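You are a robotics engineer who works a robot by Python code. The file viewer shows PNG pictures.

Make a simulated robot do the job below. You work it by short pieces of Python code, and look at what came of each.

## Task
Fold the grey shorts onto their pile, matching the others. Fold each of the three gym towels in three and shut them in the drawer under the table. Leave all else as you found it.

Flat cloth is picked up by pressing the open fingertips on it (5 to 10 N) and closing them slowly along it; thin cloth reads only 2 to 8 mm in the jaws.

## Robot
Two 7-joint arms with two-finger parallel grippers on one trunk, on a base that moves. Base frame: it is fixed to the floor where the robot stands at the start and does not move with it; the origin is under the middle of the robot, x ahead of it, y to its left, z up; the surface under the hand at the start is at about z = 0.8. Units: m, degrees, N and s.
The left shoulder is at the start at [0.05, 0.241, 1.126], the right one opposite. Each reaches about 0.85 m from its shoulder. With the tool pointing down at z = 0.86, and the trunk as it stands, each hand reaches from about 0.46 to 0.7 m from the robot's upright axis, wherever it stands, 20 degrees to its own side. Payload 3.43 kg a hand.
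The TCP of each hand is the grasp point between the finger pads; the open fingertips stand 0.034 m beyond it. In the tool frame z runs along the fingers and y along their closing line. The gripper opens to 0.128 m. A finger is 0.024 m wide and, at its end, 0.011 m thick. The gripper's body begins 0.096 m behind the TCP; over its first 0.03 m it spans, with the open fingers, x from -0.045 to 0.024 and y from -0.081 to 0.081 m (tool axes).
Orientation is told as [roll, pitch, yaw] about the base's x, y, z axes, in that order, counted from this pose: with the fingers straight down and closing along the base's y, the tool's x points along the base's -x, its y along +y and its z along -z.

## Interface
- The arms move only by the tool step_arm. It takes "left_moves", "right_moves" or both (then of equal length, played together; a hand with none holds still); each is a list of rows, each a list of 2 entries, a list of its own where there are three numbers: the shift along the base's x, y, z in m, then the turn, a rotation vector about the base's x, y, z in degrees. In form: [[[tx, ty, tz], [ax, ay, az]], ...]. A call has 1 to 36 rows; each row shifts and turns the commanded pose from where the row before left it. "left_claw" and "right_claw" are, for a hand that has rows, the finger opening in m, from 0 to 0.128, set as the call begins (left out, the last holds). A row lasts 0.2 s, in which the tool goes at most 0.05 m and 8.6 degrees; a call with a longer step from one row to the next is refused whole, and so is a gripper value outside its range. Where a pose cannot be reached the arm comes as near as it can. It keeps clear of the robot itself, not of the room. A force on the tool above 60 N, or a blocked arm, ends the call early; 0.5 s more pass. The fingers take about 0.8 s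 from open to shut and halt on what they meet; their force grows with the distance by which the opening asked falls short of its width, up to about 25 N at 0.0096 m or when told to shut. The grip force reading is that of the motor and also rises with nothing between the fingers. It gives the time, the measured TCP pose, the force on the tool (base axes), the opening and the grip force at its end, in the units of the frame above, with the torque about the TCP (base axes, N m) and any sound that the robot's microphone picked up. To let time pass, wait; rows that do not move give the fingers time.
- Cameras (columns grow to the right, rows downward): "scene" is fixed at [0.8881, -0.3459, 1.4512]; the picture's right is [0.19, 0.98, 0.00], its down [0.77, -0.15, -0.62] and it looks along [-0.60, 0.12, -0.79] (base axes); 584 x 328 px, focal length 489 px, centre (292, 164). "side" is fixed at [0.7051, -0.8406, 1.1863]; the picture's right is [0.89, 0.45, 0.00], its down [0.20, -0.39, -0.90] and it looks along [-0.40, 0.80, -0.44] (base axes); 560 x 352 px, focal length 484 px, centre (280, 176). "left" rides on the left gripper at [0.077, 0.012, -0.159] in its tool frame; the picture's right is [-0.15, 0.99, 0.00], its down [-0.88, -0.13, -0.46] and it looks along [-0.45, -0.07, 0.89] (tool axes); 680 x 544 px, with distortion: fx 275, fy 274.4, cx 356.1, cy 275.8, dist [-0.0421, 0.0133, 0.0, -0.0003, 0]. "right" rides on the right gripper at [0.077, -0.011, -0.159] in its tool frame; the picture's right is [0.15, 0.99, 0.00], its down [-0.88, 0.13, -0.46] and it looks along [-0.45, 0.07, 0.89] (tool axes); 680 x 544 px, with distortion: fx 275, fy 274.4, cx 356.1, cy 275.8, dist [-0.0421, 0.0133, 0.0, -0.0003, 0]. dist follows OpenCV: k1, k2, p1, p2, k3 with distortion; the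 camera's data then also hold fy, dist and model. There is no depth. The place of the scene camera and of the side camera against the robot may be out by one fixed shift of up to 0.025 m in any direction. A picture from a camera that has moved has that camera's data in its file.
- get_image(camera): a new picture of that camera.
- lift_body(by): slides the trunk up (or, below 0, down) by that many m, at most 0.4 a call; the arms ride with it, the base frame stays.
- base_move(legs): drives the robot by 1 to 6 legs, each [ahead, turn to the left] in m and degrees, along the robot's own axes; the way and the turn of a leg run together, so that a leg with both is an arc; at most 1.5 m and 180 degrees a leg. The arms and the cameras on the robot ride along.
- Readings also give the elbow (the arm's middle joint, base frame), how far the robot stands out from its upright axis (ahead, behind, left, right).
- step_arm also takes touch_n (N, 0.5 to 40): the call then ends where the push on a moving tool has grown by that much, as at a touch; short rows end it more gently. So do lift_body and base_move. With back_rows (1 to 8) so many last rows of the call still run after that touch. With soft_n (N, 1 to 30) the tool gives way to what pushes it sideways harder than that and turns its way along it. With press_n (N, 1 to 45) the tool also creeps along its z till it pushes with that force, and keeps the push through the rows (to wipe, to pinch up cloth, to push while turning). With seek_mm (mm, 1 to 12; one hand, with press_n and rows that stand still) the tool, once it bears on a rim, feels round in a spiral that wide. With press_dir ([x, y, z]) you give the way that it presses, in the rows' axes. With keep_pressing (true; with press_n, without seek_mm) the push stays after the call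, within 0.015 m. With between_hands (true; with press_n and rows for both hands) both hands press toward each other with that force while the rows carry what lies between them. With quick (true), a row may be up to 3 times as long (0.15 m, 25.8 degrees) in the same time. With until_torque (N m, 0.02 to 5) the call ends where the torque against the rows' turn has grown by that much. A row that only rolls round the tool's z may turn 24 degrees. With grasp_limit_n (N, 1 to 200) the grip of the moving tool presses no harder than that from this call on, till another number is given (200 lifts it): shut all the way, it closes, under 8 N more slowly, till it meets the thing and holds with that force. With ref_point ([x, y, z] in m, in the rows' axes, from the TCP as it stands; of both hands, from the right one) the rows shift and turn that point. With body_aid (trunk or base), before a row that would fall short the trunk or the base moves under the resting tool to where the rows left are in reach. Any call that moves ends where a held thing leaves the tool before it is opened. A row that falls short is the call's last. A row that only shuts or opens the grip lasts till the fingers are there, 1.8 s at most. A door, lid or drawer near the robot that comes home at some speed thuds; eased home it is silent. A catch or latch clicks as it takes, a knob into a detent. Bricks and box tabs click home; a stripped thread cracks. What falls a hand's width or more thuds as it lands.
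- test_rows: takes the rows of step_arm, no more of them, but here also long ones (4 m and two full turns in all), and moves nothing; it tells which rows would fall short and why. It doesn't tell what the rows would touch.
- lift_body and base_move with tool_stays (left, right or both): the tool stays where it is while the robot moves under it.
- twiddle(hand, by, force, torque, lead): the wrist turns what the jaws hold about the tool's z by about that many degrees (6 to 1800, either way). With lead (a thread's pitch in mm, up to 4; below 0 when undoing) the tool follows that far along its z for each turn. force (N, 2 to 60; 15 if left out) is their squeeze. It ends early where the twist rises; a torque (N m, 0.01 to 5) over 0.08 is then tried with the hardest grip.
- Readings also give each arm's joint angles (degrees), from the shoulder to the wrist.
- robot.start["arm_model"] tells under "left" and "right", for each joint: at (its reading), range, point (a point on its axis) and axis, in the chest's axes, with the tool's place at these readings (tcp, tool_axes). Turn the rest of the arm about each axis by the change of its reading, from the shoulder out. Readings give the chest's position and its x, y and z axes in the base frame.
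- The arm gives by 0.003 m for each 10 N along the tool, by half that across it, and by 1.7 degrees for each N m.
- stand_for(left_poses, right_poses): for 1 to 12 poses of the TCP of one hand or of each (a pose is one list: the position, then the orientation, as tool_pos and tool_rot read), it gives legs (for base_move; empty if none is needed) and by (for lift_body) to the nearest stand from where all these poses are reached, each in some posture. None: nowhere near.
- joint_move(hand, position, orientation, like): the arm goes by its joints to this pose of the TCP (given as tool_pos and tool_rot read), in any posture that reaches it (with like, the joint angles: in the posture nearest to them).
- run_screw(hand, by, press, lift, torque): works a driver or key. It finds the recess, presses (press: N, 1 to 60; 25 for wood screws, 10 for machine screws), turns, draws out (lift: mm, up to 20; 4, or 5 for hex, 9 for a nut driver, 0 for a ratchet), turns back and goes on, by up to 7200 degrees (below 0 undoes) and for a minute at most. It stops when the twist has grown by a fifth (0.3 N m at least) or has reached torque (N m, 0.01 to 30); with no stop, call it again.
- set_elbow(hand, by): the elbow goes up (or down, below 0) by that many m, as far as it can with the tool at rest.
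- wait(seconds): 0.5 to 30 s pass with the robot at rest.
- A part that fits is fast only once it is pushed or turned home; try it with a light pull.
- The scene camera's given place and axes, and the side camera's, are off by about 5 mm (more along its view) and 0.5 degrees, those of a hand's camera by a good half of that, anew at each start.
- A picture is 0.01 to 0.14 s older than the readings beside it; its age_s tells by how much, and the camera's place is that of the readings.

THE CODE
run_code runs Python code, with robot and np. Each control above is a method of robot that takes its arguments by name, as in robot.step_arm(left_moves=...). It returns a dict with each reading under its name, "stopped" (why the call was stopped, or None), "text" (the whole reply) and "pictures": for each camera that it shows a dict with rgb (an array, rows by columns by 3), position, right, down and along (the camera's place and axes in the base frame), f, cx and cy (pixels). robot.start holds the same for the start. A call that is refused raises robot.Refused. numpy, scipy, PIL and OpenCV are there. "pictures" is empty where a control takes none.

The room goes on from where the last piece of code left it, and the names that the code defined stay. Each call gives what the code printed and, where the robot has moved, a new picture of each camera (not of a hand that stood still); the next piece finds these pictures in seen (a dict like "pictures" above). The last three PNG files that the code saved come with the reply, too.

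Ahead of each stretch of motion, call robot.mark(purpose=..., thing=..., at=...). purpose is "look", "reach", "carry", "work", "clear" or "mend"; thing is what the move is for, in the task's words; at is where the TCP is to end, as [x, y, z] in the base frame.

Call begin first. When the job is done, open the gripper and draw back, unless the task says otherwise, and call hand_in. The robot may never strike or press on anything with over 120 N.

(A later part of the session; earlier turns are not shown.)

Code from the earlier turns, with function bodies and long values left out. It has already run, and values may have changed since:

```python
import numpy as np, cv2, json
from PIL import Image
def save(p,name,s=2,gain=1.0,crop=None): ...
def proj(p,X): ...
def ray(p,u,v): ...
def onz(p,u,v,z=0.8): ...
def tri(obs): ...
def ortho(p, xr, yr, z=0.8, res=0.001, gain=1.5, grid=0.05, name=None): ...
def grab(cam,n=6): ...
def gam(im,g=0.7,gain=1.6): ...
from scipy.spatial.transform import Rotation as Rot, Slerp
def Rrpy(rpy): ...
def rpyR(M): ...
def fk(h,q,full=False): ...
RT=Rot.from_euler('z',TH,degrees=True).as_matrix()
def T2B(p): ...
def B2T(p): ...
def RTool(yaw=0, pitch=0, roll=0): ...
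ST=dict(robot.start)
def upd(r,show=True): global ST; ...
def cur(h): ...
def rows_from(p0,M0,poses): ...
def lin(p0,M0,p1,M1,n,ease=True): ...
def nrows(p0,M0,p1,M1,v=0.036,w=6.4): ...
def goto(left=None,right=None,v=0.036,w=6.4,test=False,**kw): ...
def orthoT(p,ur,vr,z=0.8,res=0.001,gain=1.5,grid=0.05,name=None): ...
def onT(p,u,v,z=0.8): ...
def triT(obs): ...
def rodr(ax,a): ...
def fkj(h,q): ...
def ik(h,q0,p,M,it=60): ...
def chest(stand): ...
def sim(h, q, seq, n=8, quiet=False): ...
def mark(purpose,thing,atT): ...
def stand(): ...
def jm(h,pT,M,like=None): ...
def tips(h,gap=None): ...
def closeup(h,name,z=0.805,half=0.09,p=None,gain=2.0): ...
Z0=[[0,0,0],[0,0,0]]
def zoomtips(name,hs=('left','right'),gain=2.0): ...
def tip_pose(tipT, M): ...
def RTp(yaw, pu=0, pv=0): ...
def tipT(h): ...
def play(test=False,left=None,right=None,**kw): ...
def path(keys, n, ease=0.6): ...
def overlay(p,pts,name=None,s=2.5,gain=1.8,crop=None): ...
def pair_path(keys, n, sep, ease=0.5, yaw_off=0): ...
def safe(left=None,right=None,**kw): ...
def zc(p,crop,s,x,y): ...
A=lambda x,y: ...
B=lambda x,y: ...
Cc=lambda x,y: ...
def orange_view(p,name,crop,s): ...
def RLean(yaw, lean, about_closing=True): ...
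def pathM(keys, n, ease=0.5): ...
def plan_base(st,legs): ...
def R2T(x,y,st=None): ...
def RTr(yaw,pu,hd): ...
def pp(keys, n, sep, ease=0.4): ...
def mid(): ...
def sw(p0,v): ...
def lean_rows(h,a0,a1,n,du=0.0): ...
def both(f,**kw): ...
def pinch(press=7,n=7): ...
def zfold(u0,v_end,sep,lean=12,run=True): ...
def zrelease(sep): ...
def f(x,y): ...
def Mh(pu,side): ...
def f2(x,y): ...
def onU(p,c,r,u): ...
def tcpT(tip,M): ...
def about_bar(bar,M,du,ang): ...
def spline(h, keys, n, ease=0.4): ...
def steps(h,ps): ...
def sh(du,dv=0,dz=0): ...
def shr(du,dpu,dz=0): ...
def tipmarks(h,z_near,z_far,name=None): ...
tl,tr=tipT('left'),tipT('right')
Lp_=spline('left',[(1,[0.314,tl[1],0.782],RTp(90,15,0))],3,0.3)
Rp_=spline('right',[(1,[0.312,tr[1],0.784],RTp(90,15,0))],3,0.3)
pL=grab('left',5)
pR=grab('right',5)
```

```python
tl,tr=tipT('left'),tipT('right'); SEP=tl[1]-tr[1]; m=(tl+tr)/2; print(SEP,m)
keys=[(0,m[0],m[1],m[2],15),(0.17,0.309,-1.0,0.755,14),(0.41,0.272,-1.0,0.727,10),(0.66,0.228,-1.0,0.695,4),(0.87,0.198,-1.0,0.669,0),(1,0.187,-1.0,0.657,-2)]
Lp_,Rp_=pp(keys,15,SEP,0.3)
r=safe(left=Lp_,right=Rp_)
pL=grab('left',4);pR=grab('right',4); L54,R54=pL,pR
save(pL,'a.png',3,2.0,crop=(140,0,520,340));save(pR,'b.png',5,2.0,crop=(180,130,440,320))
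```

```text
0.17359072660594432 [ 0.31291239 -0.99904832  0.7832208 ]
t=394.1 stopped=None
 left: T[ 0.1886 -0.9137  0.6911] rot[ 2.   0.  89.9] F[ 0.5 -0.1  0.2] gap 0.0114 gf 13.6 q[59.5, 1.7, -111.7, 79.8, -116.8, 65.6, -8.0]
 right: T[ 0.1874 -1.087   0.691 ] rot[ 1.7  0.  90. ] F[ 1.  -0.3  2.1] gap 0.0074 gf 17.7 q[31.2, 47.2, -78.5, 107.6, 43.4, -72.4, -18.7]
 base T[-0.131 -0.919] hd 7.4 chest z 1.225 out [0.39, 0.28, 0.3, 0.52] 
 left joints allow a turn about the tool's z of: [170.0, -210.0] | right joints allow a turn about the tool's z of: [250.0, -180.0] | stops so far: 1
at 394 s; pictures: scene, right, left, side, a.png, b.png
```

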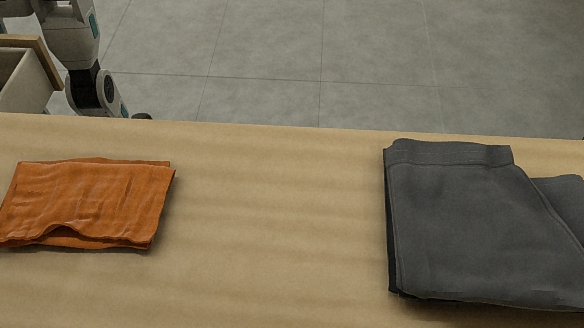

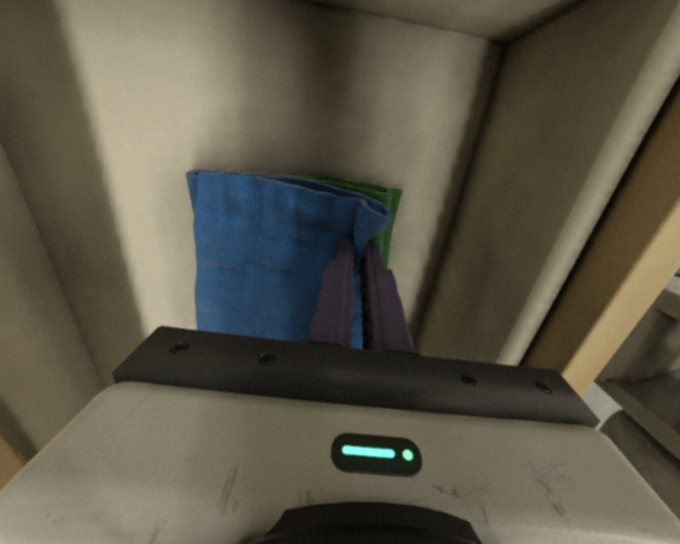

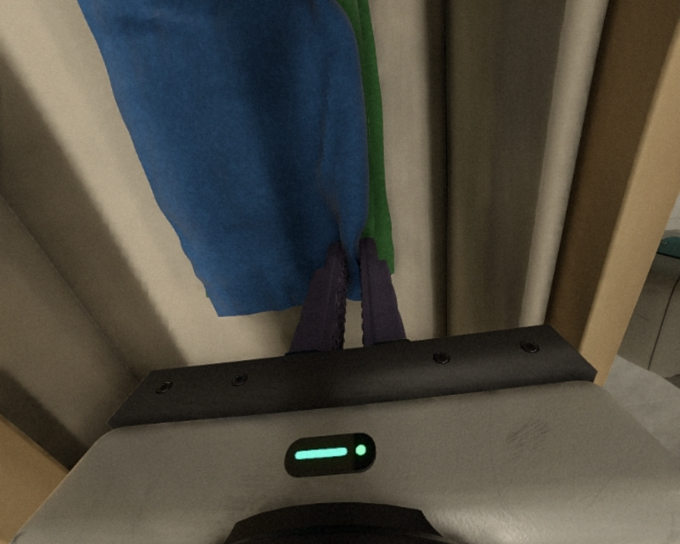

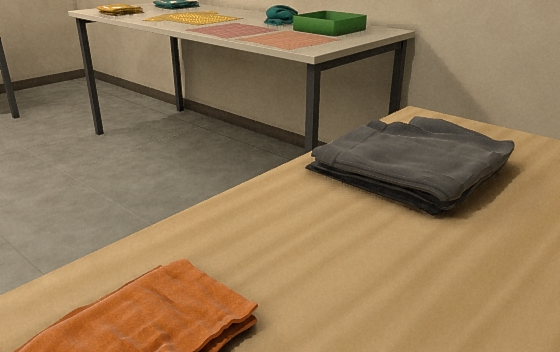

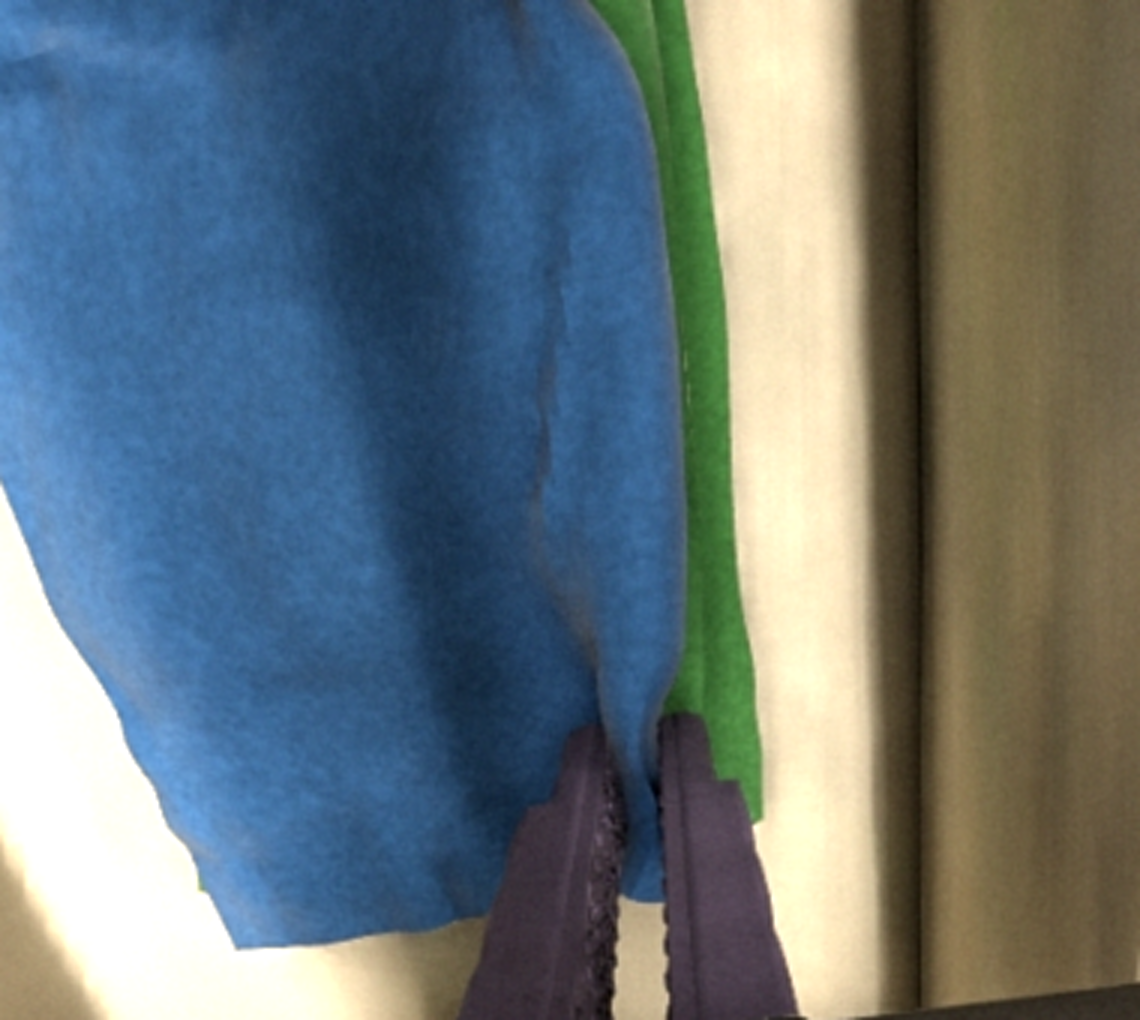

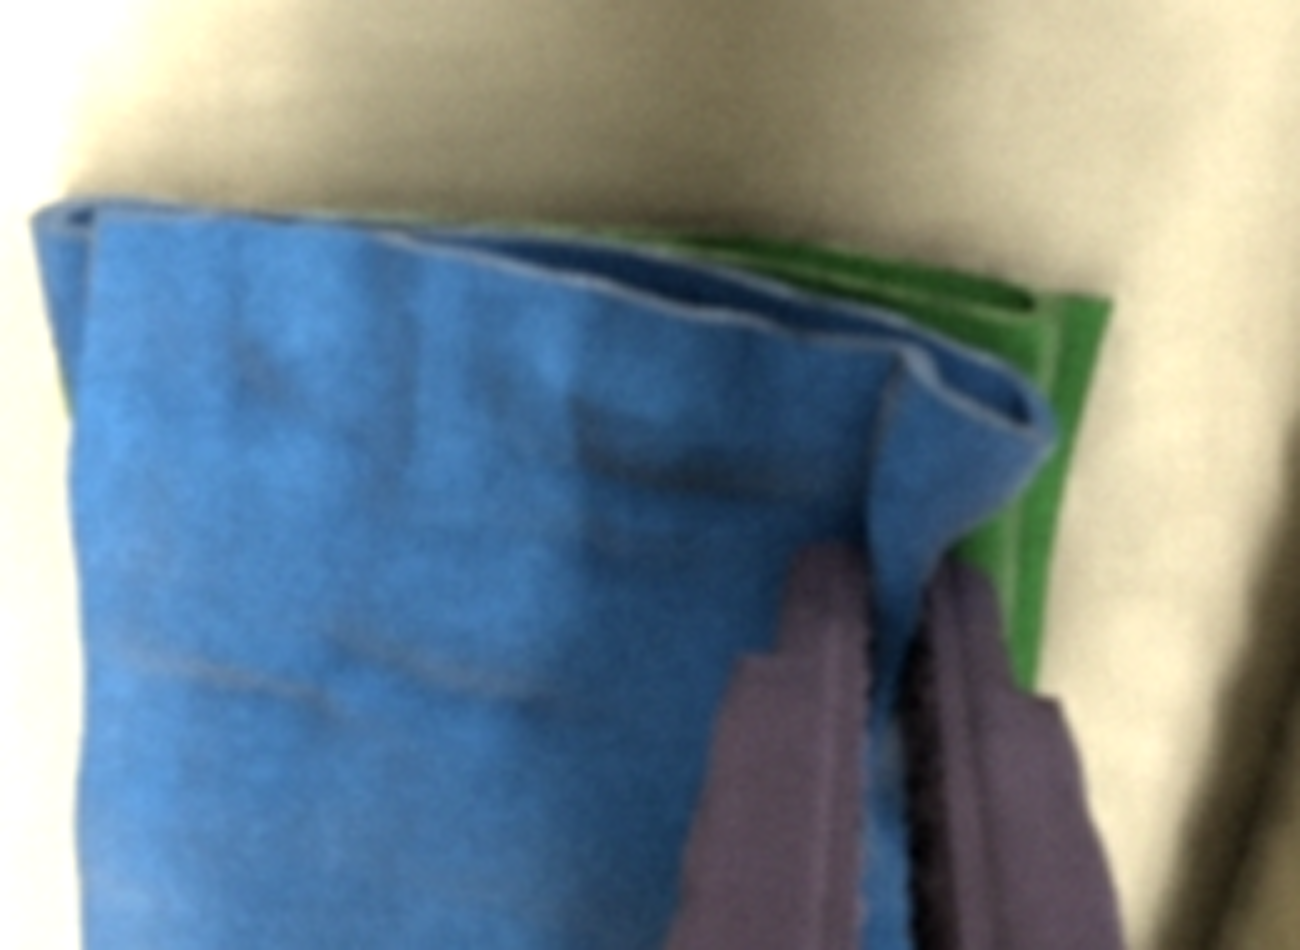

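```python
m=(tipT('left')+tipT('right'))/2
Lp_,Rp_=pp([(0,m[0],m[1],m[2],-2),(1,0.177,-1.0,0.660,-4)],3,SEP,0.0)
r=safe(left=Lp_,right=Rp_,left_claw=0.046,right_claw=0.046,grasp_limit_n=200)
pL=grab('left',4);pR=grab('right',4); L55,R55=pL,pR
save(pL,'a.png',3,2.0,crop=(140,0,520,340));save(pR,'b.png',5,2.0,crop=(180,130,440,320))
```

```text
t=395.2 stopped=None
 left: T[ 0.1796 -0.9128  0.6933] rot[ 4.1 -0.1 89.9] F[-0.4  0.6 -1.3] gap 0.0464 gf 0.1 q[59.4, 2.0, -111.3, 80.3, -114.8, 66.5, -8.7]
 right: T[ 0.1796 -1.0873  0.6944] rot[ 4.1 -0.1 89.9] F[ 1.6  0.6 -0.7] gap 0.0464 gf 0.0 q[31.5, 47.4, -78.1, 107.8, 46.3, -73.5, -19.6]
 base T[-0.131 -0.919] hd 7.4 chest z 1.225 out [0.39, 0.28, 0.3, 0.52] 
 left joints allow a turn about the tool's z of: [170.0, -210.0] | right joints allow a turn about the tool's z of: [250.0, -180.0] | stops so far: 1
at 395 s; pictures: scene, right, left, side, a.png, b.png
```

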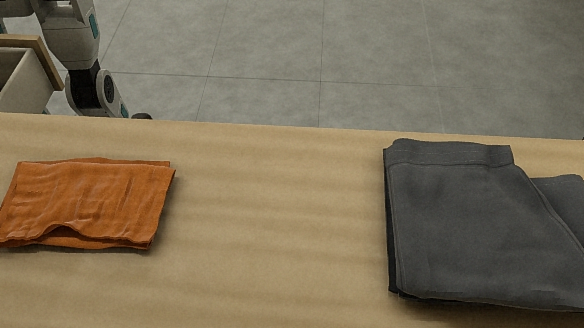

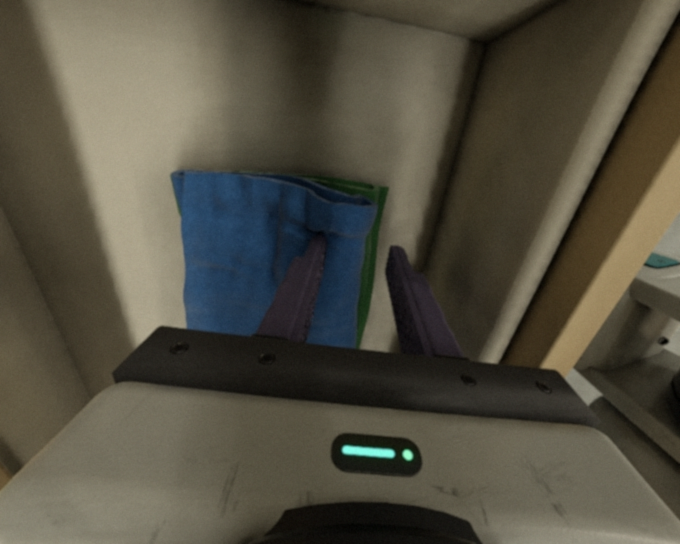

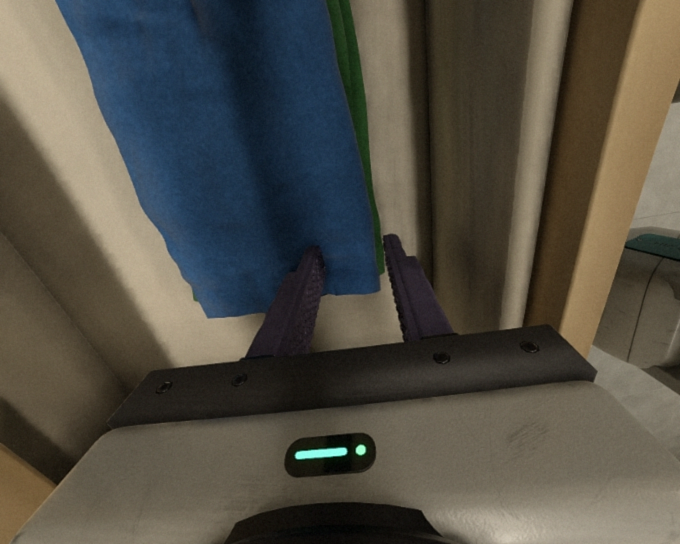

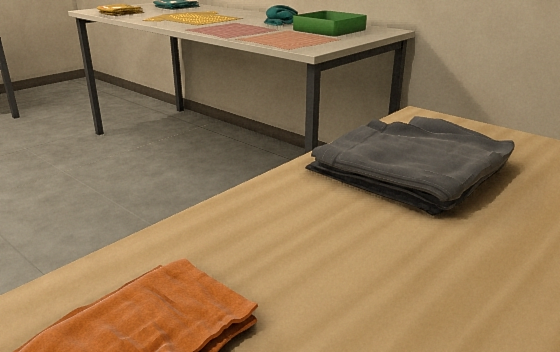

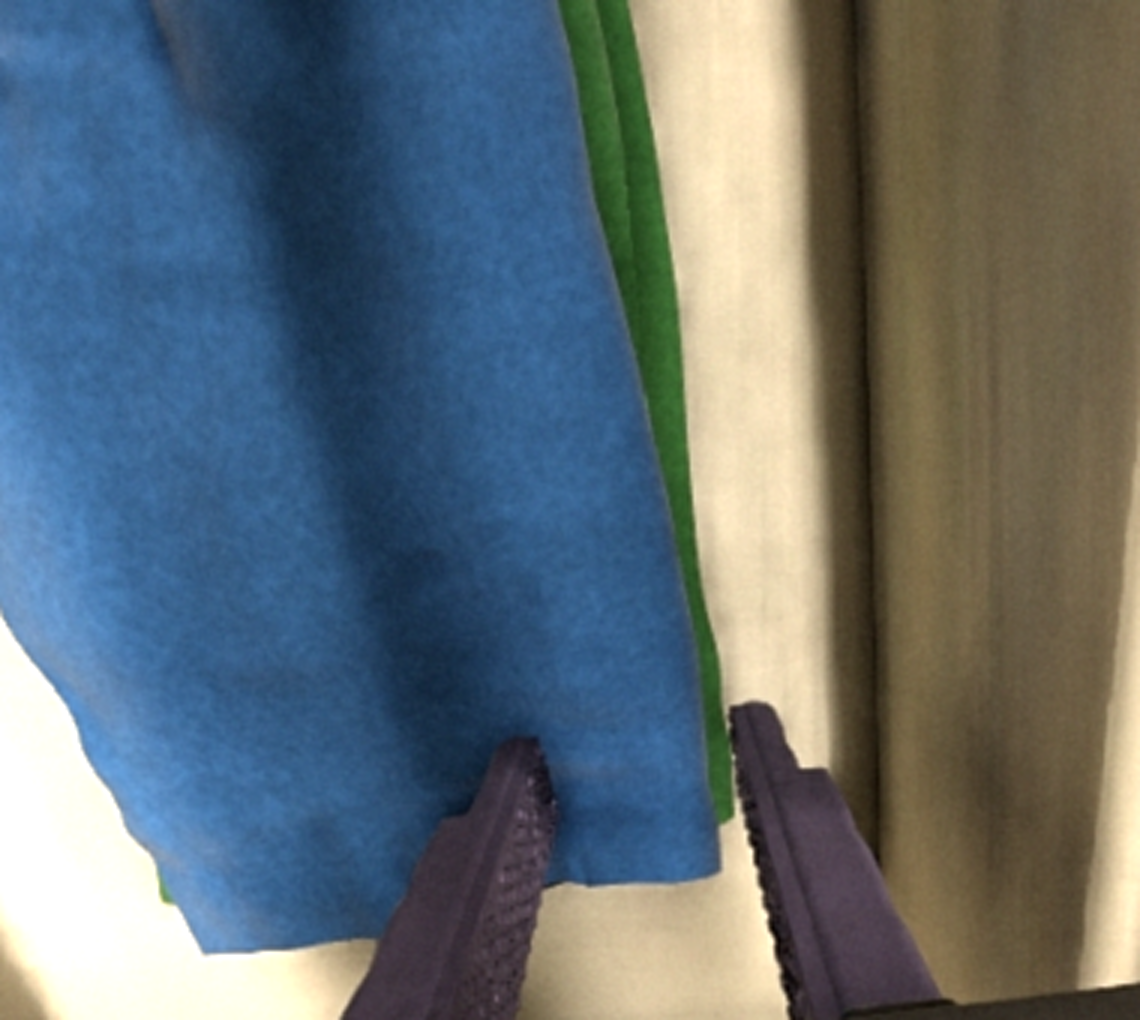

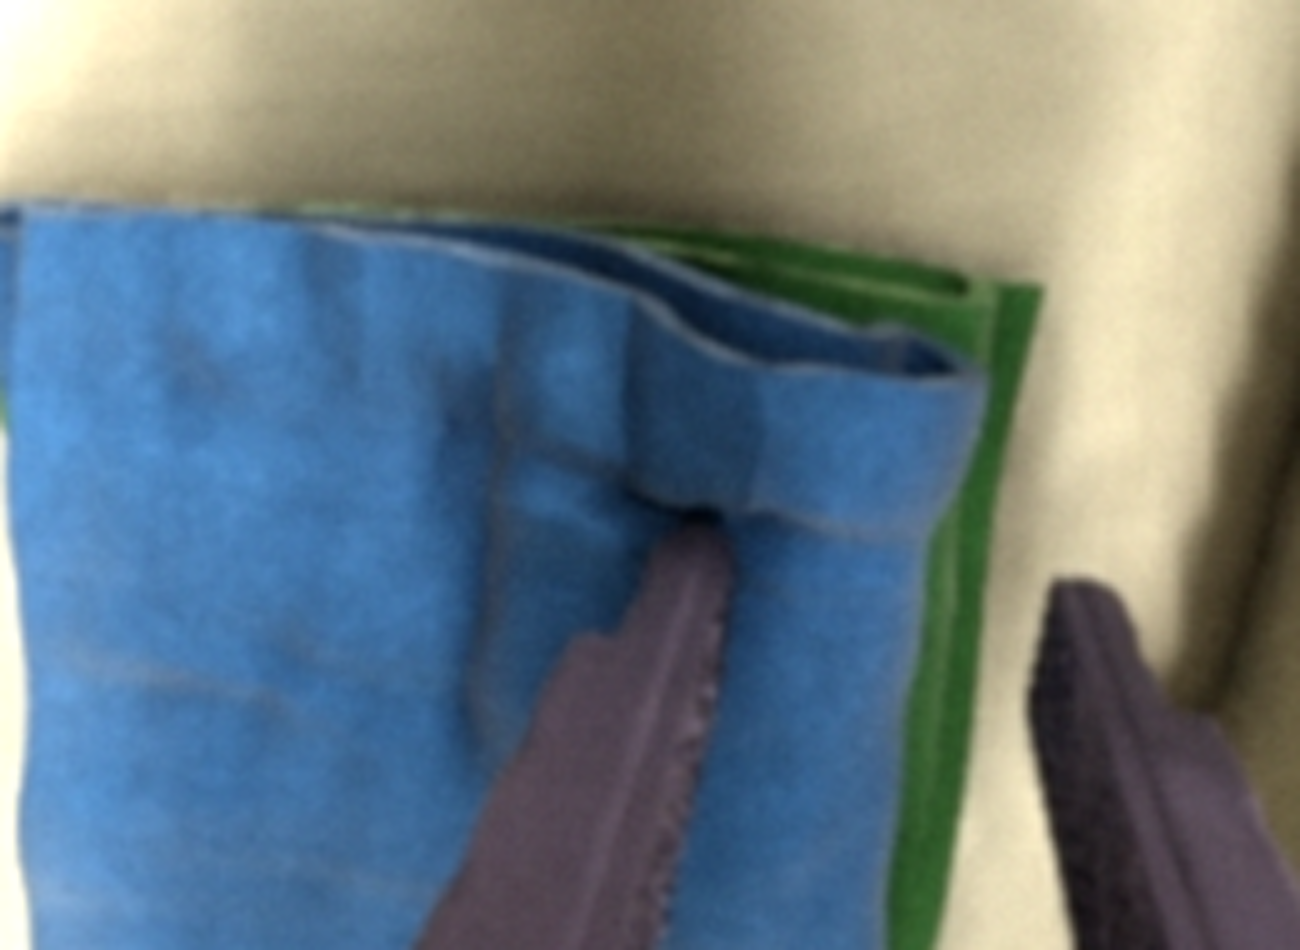

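```python
mark('look','blue towel',[0.21,-1.17,0.75])
tl,tr=tipT('left'),tipT('right')
Lp_=spline('left',[(0.4,[tl[0]+0.003,tl[1],0.70],RTp(90,-2,0)),(1,[0.22,-0.90,0.80],RTp(90,6,0))],8,0.3)
Rp_=spline('right',[(0.4,[tr[0]+0.003,tr[1]-0.003,0.70],RTp(90,-2,5)),(1,[0.215,-1.15,0.715],RTp(90,0,30))],8,0.3)
print(steps('right',Rp_))
r=safe(left=Lp_,right=Rp_,left_claw=0.06,right_claw=0.07)
pL=grab('left',5);pR=grab('right',10); L56,R56=pL,pR
save(pL,'a.png',2,2.0,crop=(140,0,560,340));save(pR,'b.png',6,2.0,crop=(240,150,450,290))
```

```text
(np.float64(0.022), np.float64(6.2))
t=397.4 stopped=None
 left: T[ 0.2162 -0.8997  0.8347] rot[-6.2  0.  89.9] F[-1.5 -0.7 -2.2] gap 0.0604 gf 0.0 q[74.8, 8.8, -104.3, 103.1, -115.1, 77.9, 2.0]
 right: T[ 0.2155 -1.1668  0.7444] rot[  0.2 -30.2  89.9] F[ 1.  -0.  -1.6] gap 0.0705 gf 0.0 q[24.8, 74.1, -69.5, 103.8, 96.7, -37.6, -72.3]
 base T[-0.131 -0.919] hd 7.4 chest z 1.225 out [0.41, 0.28, 0.32, 0.6] 
 left joints allow a turn about the tool's z of: [180.0, -210.0] | right joints allow a turn about the tool's z of: [240.0, -100.0] | stops so far: 1
at 397 s; pictures: scene, right, left, side, a.png, b.png
```

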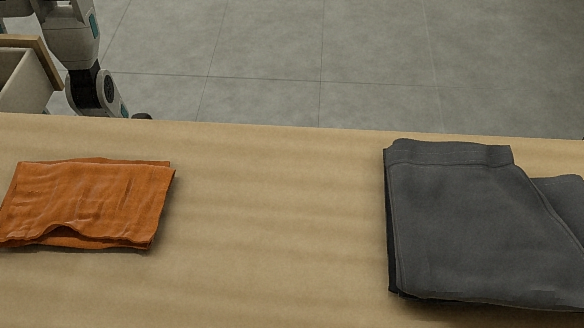

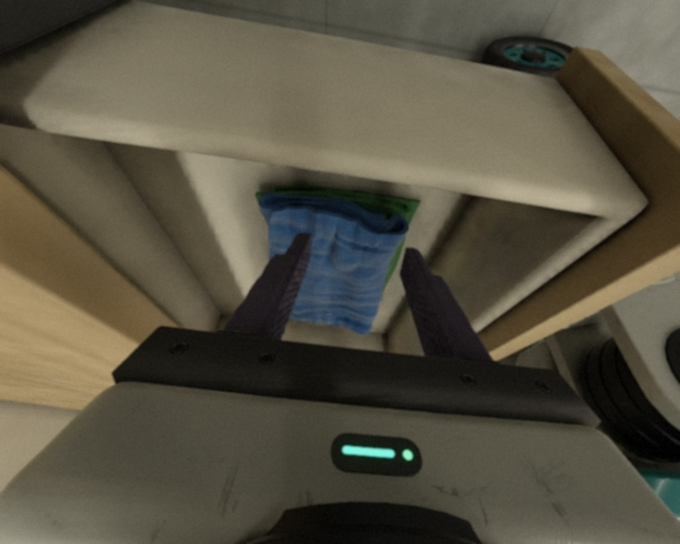

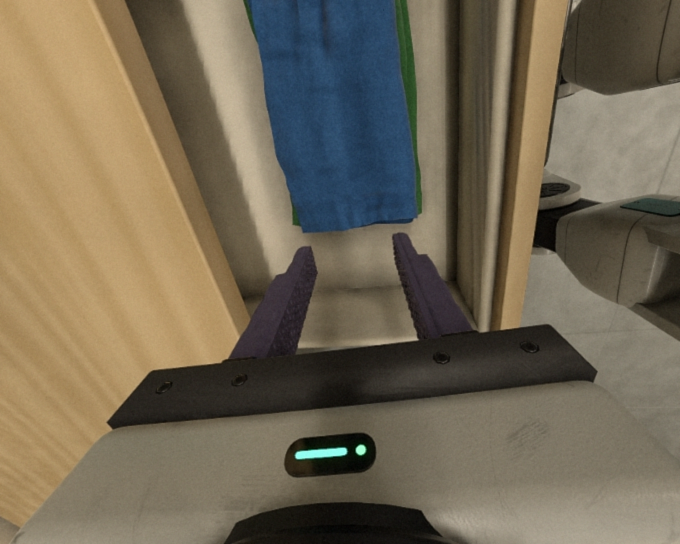

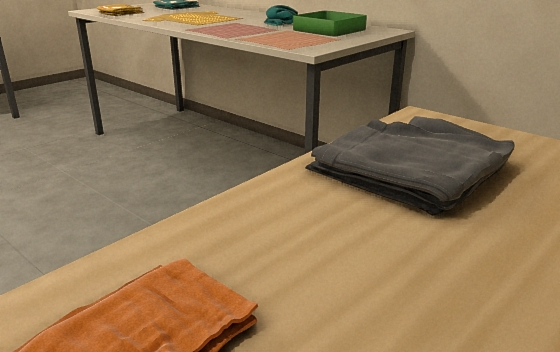

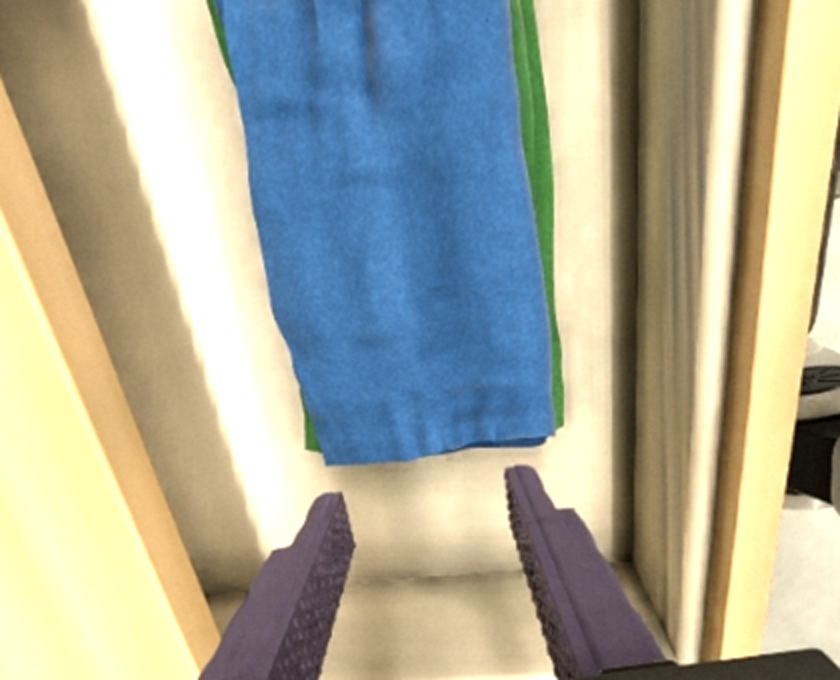

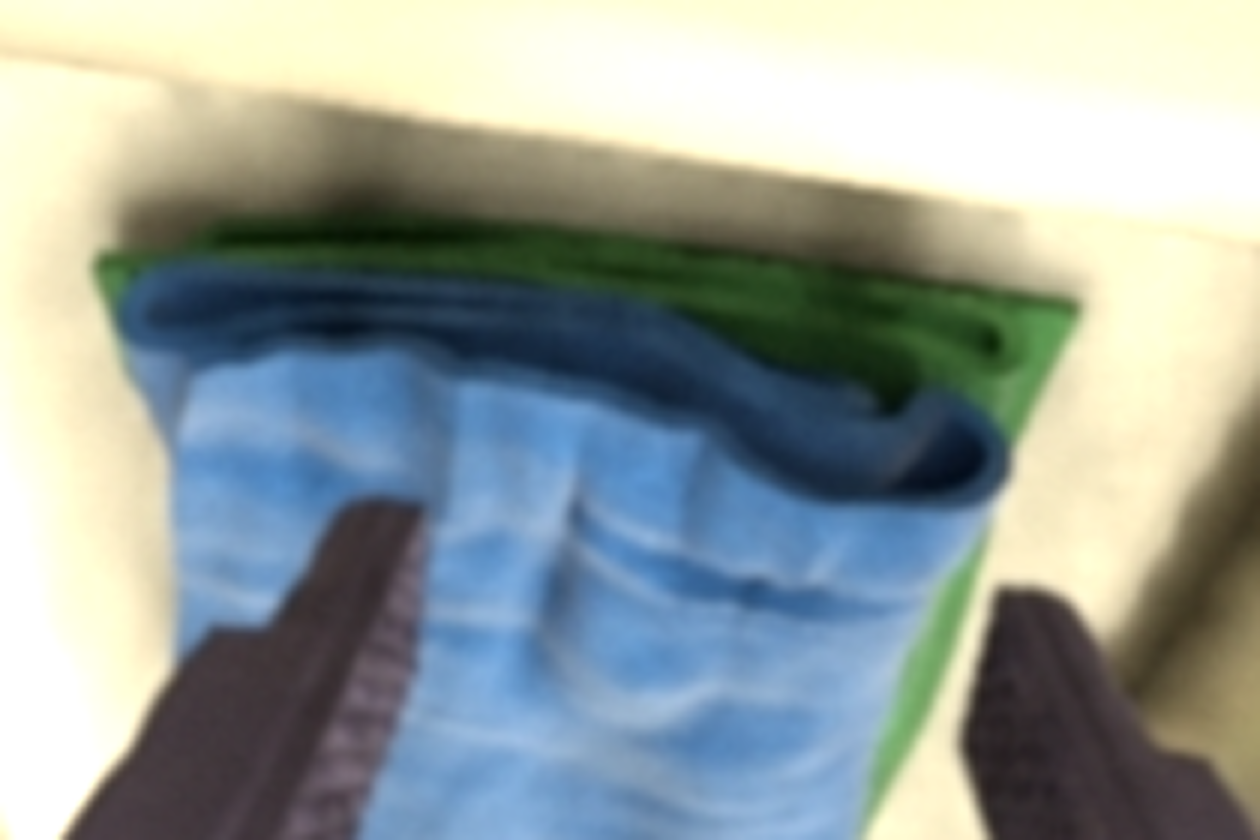

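```python
import inspect
ps=grab('scene',8); pd=grab('side',8)
save(ps,'a.png',2,1.3); save(pd,'b.png',2,1.3)
orthoT(ps,(0.30,0.80),(-0.75,-0.2),0.81,0.0007,1.4,0.05,'c.png')
print(stand()); print(tipT('left'),tipT('right'))
print(ST['text'])
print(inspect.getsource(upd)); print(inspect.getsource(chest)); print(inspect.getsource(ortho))
```

```text
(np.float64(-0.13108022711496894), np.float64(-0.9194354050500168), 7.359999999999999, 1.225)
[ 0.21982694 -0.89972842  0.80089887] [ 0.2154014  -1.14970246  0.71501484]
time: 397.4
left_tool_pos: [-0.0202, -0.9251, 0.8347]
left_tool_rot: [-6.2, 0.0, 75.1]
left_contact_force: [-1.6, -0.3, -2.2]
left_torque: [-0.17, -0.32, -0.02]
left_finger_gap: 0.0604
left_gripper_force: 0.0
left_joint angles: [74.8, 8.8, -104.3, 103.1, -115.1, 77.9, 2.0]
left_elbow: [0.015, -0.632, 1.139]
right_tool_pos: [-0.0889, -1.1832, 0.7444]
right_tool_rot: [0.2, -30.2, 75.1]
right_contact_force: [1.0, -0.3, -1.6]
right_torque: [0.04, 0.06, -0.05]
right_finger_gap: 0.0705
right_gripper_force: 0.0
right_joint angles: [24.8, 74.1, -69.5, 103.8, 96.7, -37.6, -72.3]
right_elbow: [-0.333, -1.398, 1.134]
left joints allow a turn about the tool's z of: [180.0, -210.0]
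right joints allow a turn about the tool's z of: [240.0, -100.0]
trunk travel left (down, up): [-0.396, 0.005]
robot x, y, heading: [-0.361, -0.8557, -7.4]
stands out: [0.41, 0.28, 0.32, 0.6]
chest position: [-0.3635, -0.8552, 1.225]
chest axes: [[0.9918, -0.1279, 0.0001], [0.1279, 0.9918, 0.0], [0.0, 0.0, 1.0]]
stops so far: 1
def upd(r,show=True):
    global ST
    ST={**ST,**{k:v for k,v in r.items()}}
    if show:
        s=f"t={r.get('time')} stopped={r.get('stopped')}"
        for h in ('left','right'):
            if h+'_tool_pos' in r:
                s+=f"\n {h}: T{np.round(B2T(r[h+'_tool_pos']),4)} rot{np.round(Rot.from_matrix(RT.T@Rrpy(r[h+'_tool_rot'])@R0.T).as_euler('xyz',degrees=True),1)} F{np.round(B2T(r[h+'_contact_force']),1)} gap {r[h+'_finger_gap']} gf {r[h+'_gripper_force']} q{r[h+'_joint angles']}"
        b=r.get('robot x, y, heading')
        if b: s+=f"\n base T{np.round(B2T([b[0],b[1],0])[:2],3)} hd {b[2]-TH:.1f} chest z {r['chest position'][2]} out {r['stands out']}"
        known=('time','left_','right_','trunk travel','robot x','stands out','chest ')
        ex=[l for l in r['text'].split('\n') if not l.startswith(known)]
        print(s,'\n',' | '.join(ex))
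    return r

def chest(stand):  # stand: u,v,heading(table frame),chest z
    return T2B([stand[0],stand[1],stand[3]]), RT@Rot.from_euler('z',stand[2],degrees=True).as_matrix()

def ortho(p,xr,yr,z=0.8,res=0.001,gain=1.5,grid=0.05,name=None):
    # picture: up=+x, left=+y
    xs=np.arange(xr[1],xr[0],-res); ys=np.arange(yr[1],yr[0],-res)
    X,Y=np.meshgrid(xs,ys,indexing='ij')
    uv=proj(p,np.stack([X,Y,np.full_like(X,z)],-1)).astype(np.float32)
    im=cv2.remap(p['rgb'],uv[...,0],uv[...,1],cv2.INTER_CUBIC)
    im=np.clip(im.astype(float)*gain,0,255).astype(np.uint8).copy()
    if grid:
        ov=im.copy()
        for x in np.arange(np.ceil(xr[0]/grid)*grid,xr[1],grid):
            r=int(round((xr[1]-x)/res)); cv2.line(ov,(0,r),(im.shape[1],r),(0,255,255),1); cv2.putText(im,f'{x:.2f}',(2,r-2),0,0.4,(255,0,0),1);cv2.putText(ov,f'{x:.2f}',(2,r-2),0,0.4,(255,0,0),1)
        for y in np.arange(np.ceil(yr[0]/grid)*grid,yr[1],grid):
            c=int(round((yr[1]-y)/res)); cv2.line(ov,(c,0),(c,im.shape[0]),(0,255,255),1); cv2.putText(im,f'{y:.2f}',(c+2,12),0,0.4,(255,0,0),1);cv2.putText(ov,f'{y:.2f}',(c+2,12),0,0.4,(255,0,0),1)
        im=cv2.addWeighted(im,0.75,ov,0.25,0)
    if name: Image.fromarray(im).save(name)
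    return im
at 397 s; pictures: a.png, b.png, c.png
```

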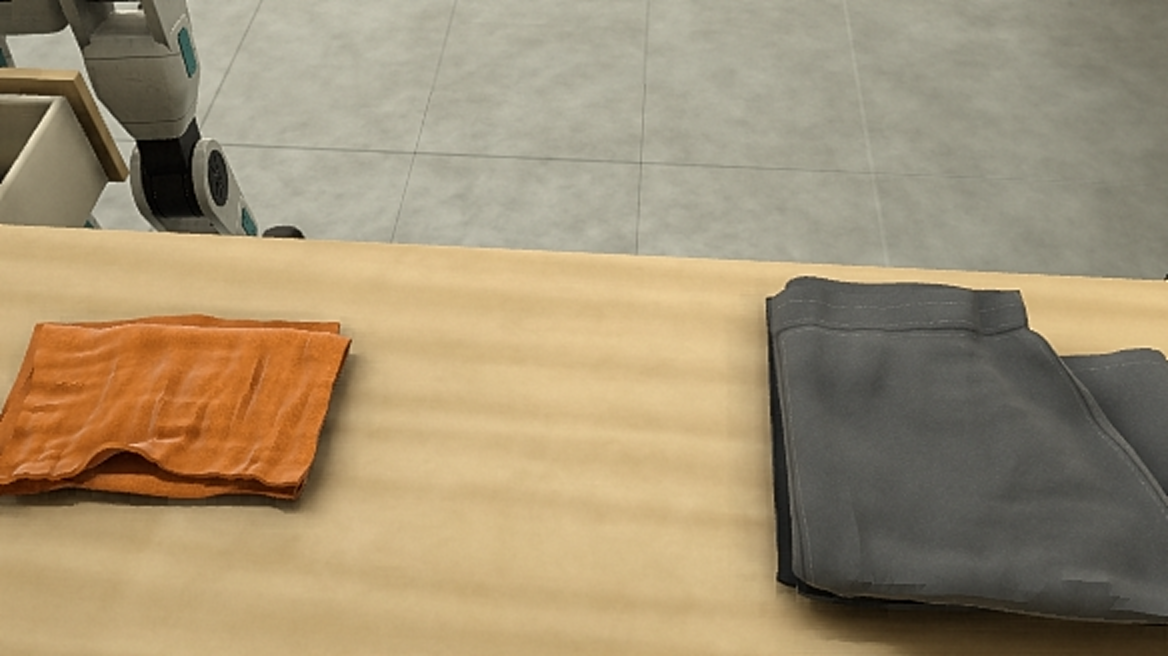

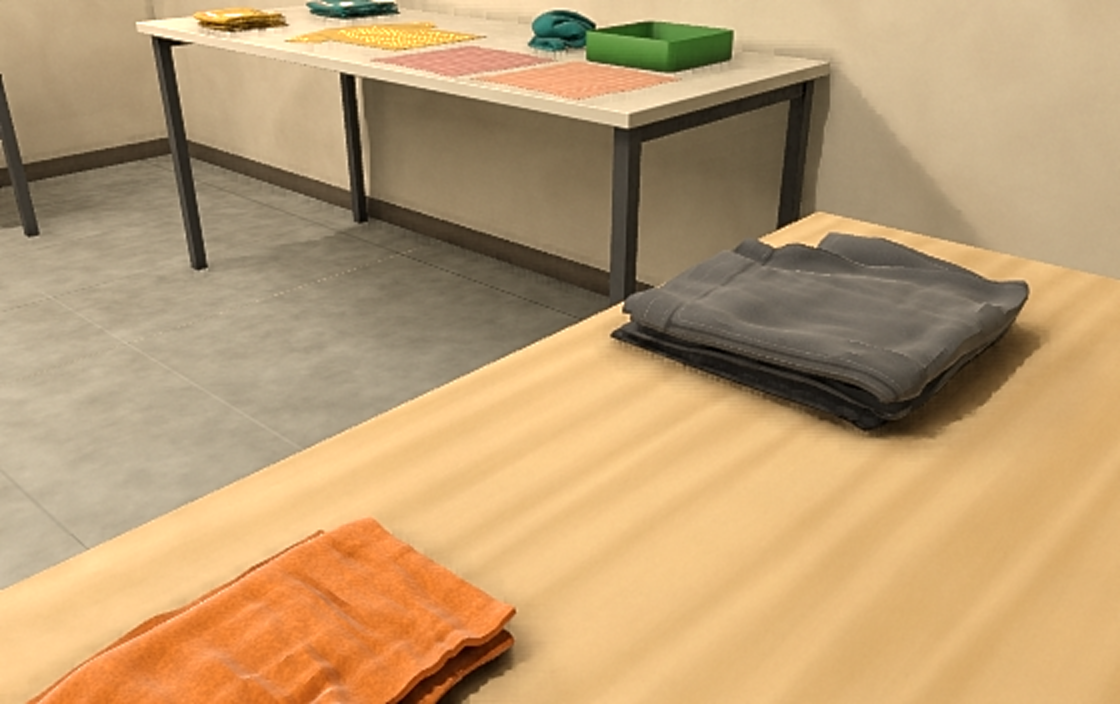

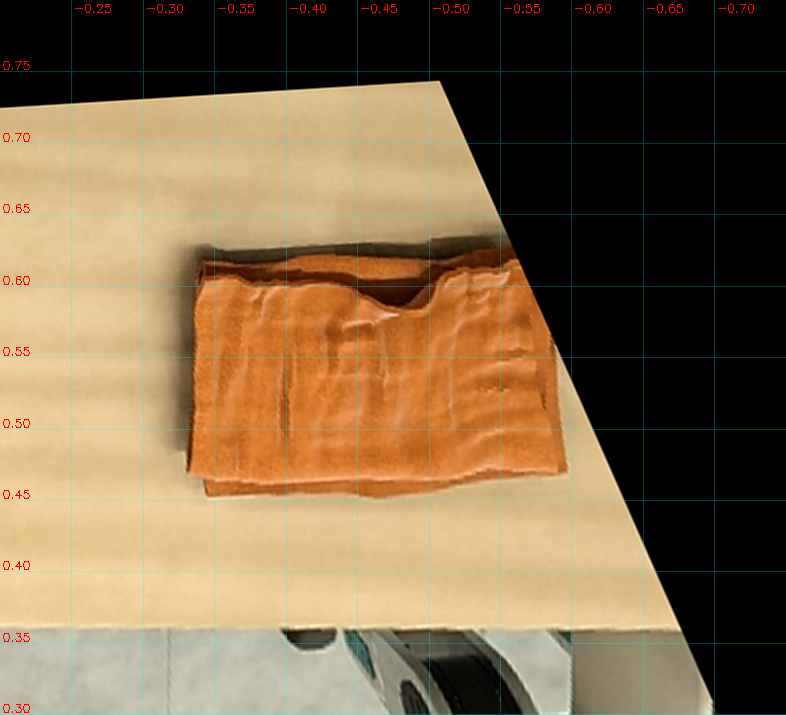

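```python
st=stand(); hd=st[2]
SEPO=0.185
cL=R2T(0.43,SEPO/2); cR=R2T(0.43,-SEPO/2); print(cL,cR)
Mc=RT@Rot.from_euler('z',hd,degrees=True).as_matrix()@RT.T@RTp(90,9,0)
Lp=spline('left',[(1,[cL[0],cL[1],0.90],Mc)],9)
Rp=spline('right',[(0.4,[0.23,-1.125,0.82],RTp(92,3,19)),(1,[cR[0],cR[1],0.90],Mc)],9)
print(steps('left',Lp),steps('right',Rp))
play(test=True,left=Lp,right=Rp)
def clearance(st,legs):
    # min distance of hip rectangle to drawer (front, handle) along path
    pts=np.array([[0.08,v] for v in np.linspace(-0.738,-1.275,30)]+[[0.038,v] for v in np.linspace(-0.925,-1.078,8)]+[[u,-0.75] for u in np.linspace(0.1,0.35,10)]+[[0.349,v] for v in np.linspace(-0.75,0.3,30)])
    s=np.array(st[:3],float); out=[]
    for d,a in legs:
        m=[]
        for t in np.linspace(0,1,21)[1:]:
            u,v,h=plan_base(s,[[d*t,a*t]]); c,sn=np.cos(np.radians(h)),np.sin(np.radians(h))
            x=(pts[:,0]-u)*c+(pts[:,1]-v)*sn; y=-(pts[:,0]-u)*sn+(pts[:,1]-v)*c
            dx=np.maximum(np.maximum(x-0.14,-0.28-x),0); dy=np.maximum(abs(y)-0.18,0); m.append(np.hypot(dx,dy).min())
        s=plan_base(s,[[d,a]]); out.append((s.tolist(),round(min(m),3)))
    return out
for legs in ([[-0.16,8],[0,64],[0.30,0],[0.33,-79.4]],[[-0.16,0],[0,72],[0.33,0],[0.27,-79.4]],[[-0.17,0],[0,76],[0.33,0],[0.30,-83.4]]):
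    print(legs); print(clearance(st,legs))
```

```text
[ 0.28352738 -0.77261313] [ 0.30722648 -0.95608889]
(np.float64(0.023), np.float64(1.1)) (np.float64(0.047), np.float64(4.3))
every row is in reach
[[-0.16, 8], [0, 64], [0.3, 0], [0.33, -79.4]]
[([-0.288, -0.951, 15.36], np.float64(0.014)), ([-0.288, -0.951, 79.36], np.float64(0.098)), ([-0.233, -0.656, 79.36], np.float64(0.135)), ([0.001, -0.462, -0.04], np.float64(0.096))]
[[-0.16, 0], [0, 72], [0.33, 0], [0.27, -79.4]]
[([-0.29, -0.94, 7.36], np.float64(0.015)), ([-0.29, -0.94, 79.36], np.float64(0.1)), ([-0.229, -0.616, 79.36], np.float64(0.139)), ([-0.037, -0.457, -0.04], np.float64(0.101))]
[[-0.17, 0], [0, 76], [0.33, 0], [0.3, -83.4]]
[([-0.3, -0.941, 7.36], np.float64(0.016)), ([-0.3, -0.941, 83.36], np.float64(0.11)), ([-0.262, -0.613, 83.36], np.float64(0.153)), ([-0.057, -0.431, -0.04], np.float64(0.127))]
at 397 s; pictures: scene, side
```

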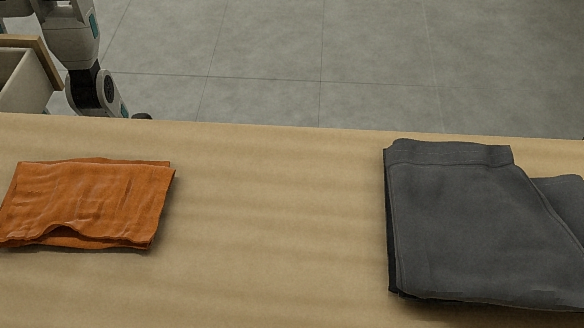

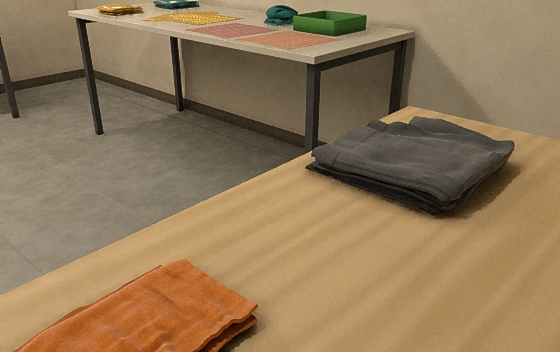

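```python
mark('reach','orange towel',[0.478,-0.555,0.84])
Lp=spline('left',[(1,[cL[0],cL[1],0.90],Mc)],10)
Rp=spline('right',[(0.4,[0.23,-1.125,0.82],RTp(92,3,19)),(1,[cR[0],cR[1],0.90],Mc)],10)
r=safe(left=Lp,right=Rp,left_claw=0.04,right_claw=0.04,grasp_limit_n=200)
if r is not None and r['stopped'] is None:
    upd(robot.base_move(legs=[[-0.16,0],[0,72],[0.33,0],[0.27,-79.4]]))
print(stand(),tipT('left'),tipT('right'))
```

```text
t=399.9 stopped=None
 left: T[ 0.2779 -0.7737  0.9331] rot[-9.1  0.2 97.7] F[-1.4  0.6 -1.5] gap 0.0405 gf 0.0 q[86.9, 30.9, -97.7, 111.8, -105.0, 80.9, -6.9]
 right: T[ 0.3011 -0.9571  0.9337] rot[-9.1  0.4 97.5] F[ 0.5 -0.5  0.4] gap 0.0405 gf 0.1 q[63.4, 28.7, -71.0, 111.8, 60.9, -101.3, -15.1]
 base T[-0.131 -0.919] hd 7.4 chest z 1.2254 out [0.48, 0.28, 0.44, 0.44] 
 left joints allow a turn about the tool's z of: [160.0, -190.0] | right joints allow a turn about the tool's z of: [190.0, -160.0] | stops so far: 1
t=409.7 stopped=None
 left: T[ 0.3951 -0.3751  0.9332] rot[-8.9  0.  89.2] F[-1.4  0.2  0. ] gap 0.0405 gf 0.0 q[86.9, 30.7, -97.7, 111.6, -104.8, 81.2, -7.0]
 right: T[ 0.3913 -0.5606  0.9333] rot[-9.2  0.2 89. ] F[-0.3 -0.8  0.5] gap 0.0405 gf 0.0 q[63.2, 28.9, -70.9, 111.9, 60.8, -101.0, -15.3]
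 base T[-0.036 -0.463] hd -1.2 chest z 1.2254 out [0.48, 0.28, 0.44, 0.44] 
 stops so far: 1 | cut short: leg 4
(np.float64(-0.03557763230512701), np.float64(-0.46314731142430404), -1.2400000000000002, 1.2254) [ 0.40036627 -0.37519379  0.89960936] [ 0.39677034 -0.56081337  0.89973757]
at 410 s; pictures: scene, right, left, side
```

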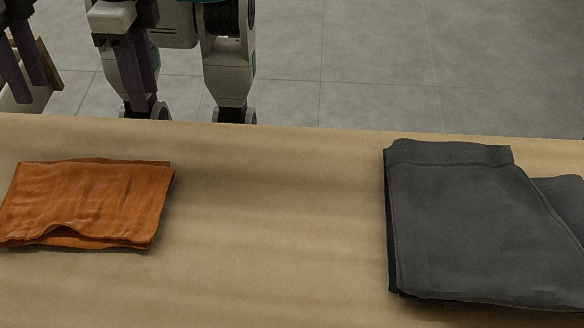

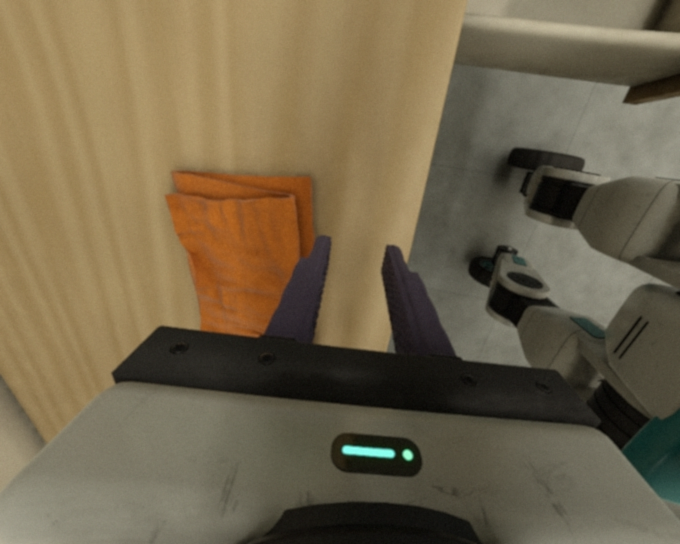

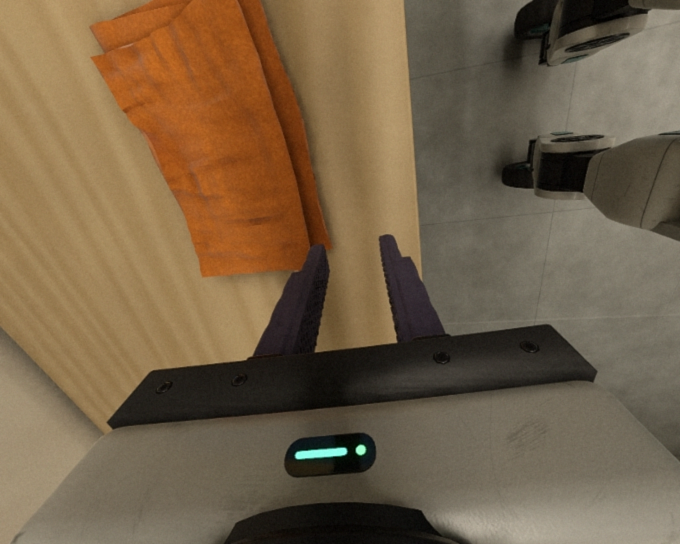

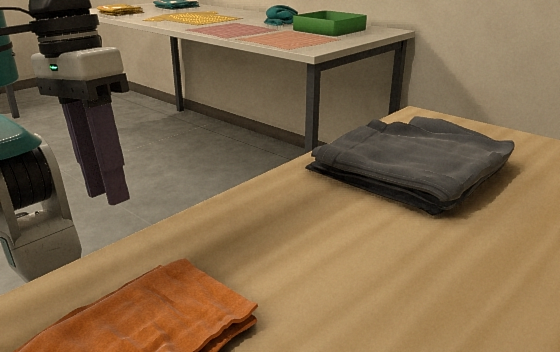

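```python
print(ST['text'][-400:])
pl=grab('left',8); pr=grab('right',8); ps=grab('scene',6)
a=orthoT(pl,(0.40,0.68),(-0.65,-0.28),0.808,0.0005,1.6,0.02)
b=orthoT(pr,(0.40,0.68),(-0.65,-0.28),0.808,0.0005,1.6,0.02)
Image.fromarray(np.hstack([a,b])).save('a.png')
save(pl,'b.png',3,1.6,crop=(60,0,380,300))
save(pr,'c.png',4,1.6,crop=(140,140,380,340))
```

```text
0.0
right_joint angles: [63.2, 28.9, -70.9, 111.9, 60.8, -101.0, -15.3]
right_elbow: [0.04, -0.878, 1.105]
trunk travel left (down, up): [-0.397, 0.004]
robot x, y, heading: [-0.1524, -0.4388, -16.0]
stands out: [0.48, 0.28, 0.44, 0.44]
chest position: [-0.1489, -0.4349, 1.2254]
chest axes: [[0.9617, -0.2742, 0.0003], [0.2742, 0.9617, 0.0], [-0.0002, 0.0001, 1.0]]
stops so far: 1
cut short: leg 4
at 410 s; pictures: a.png, b.png, c.png
```

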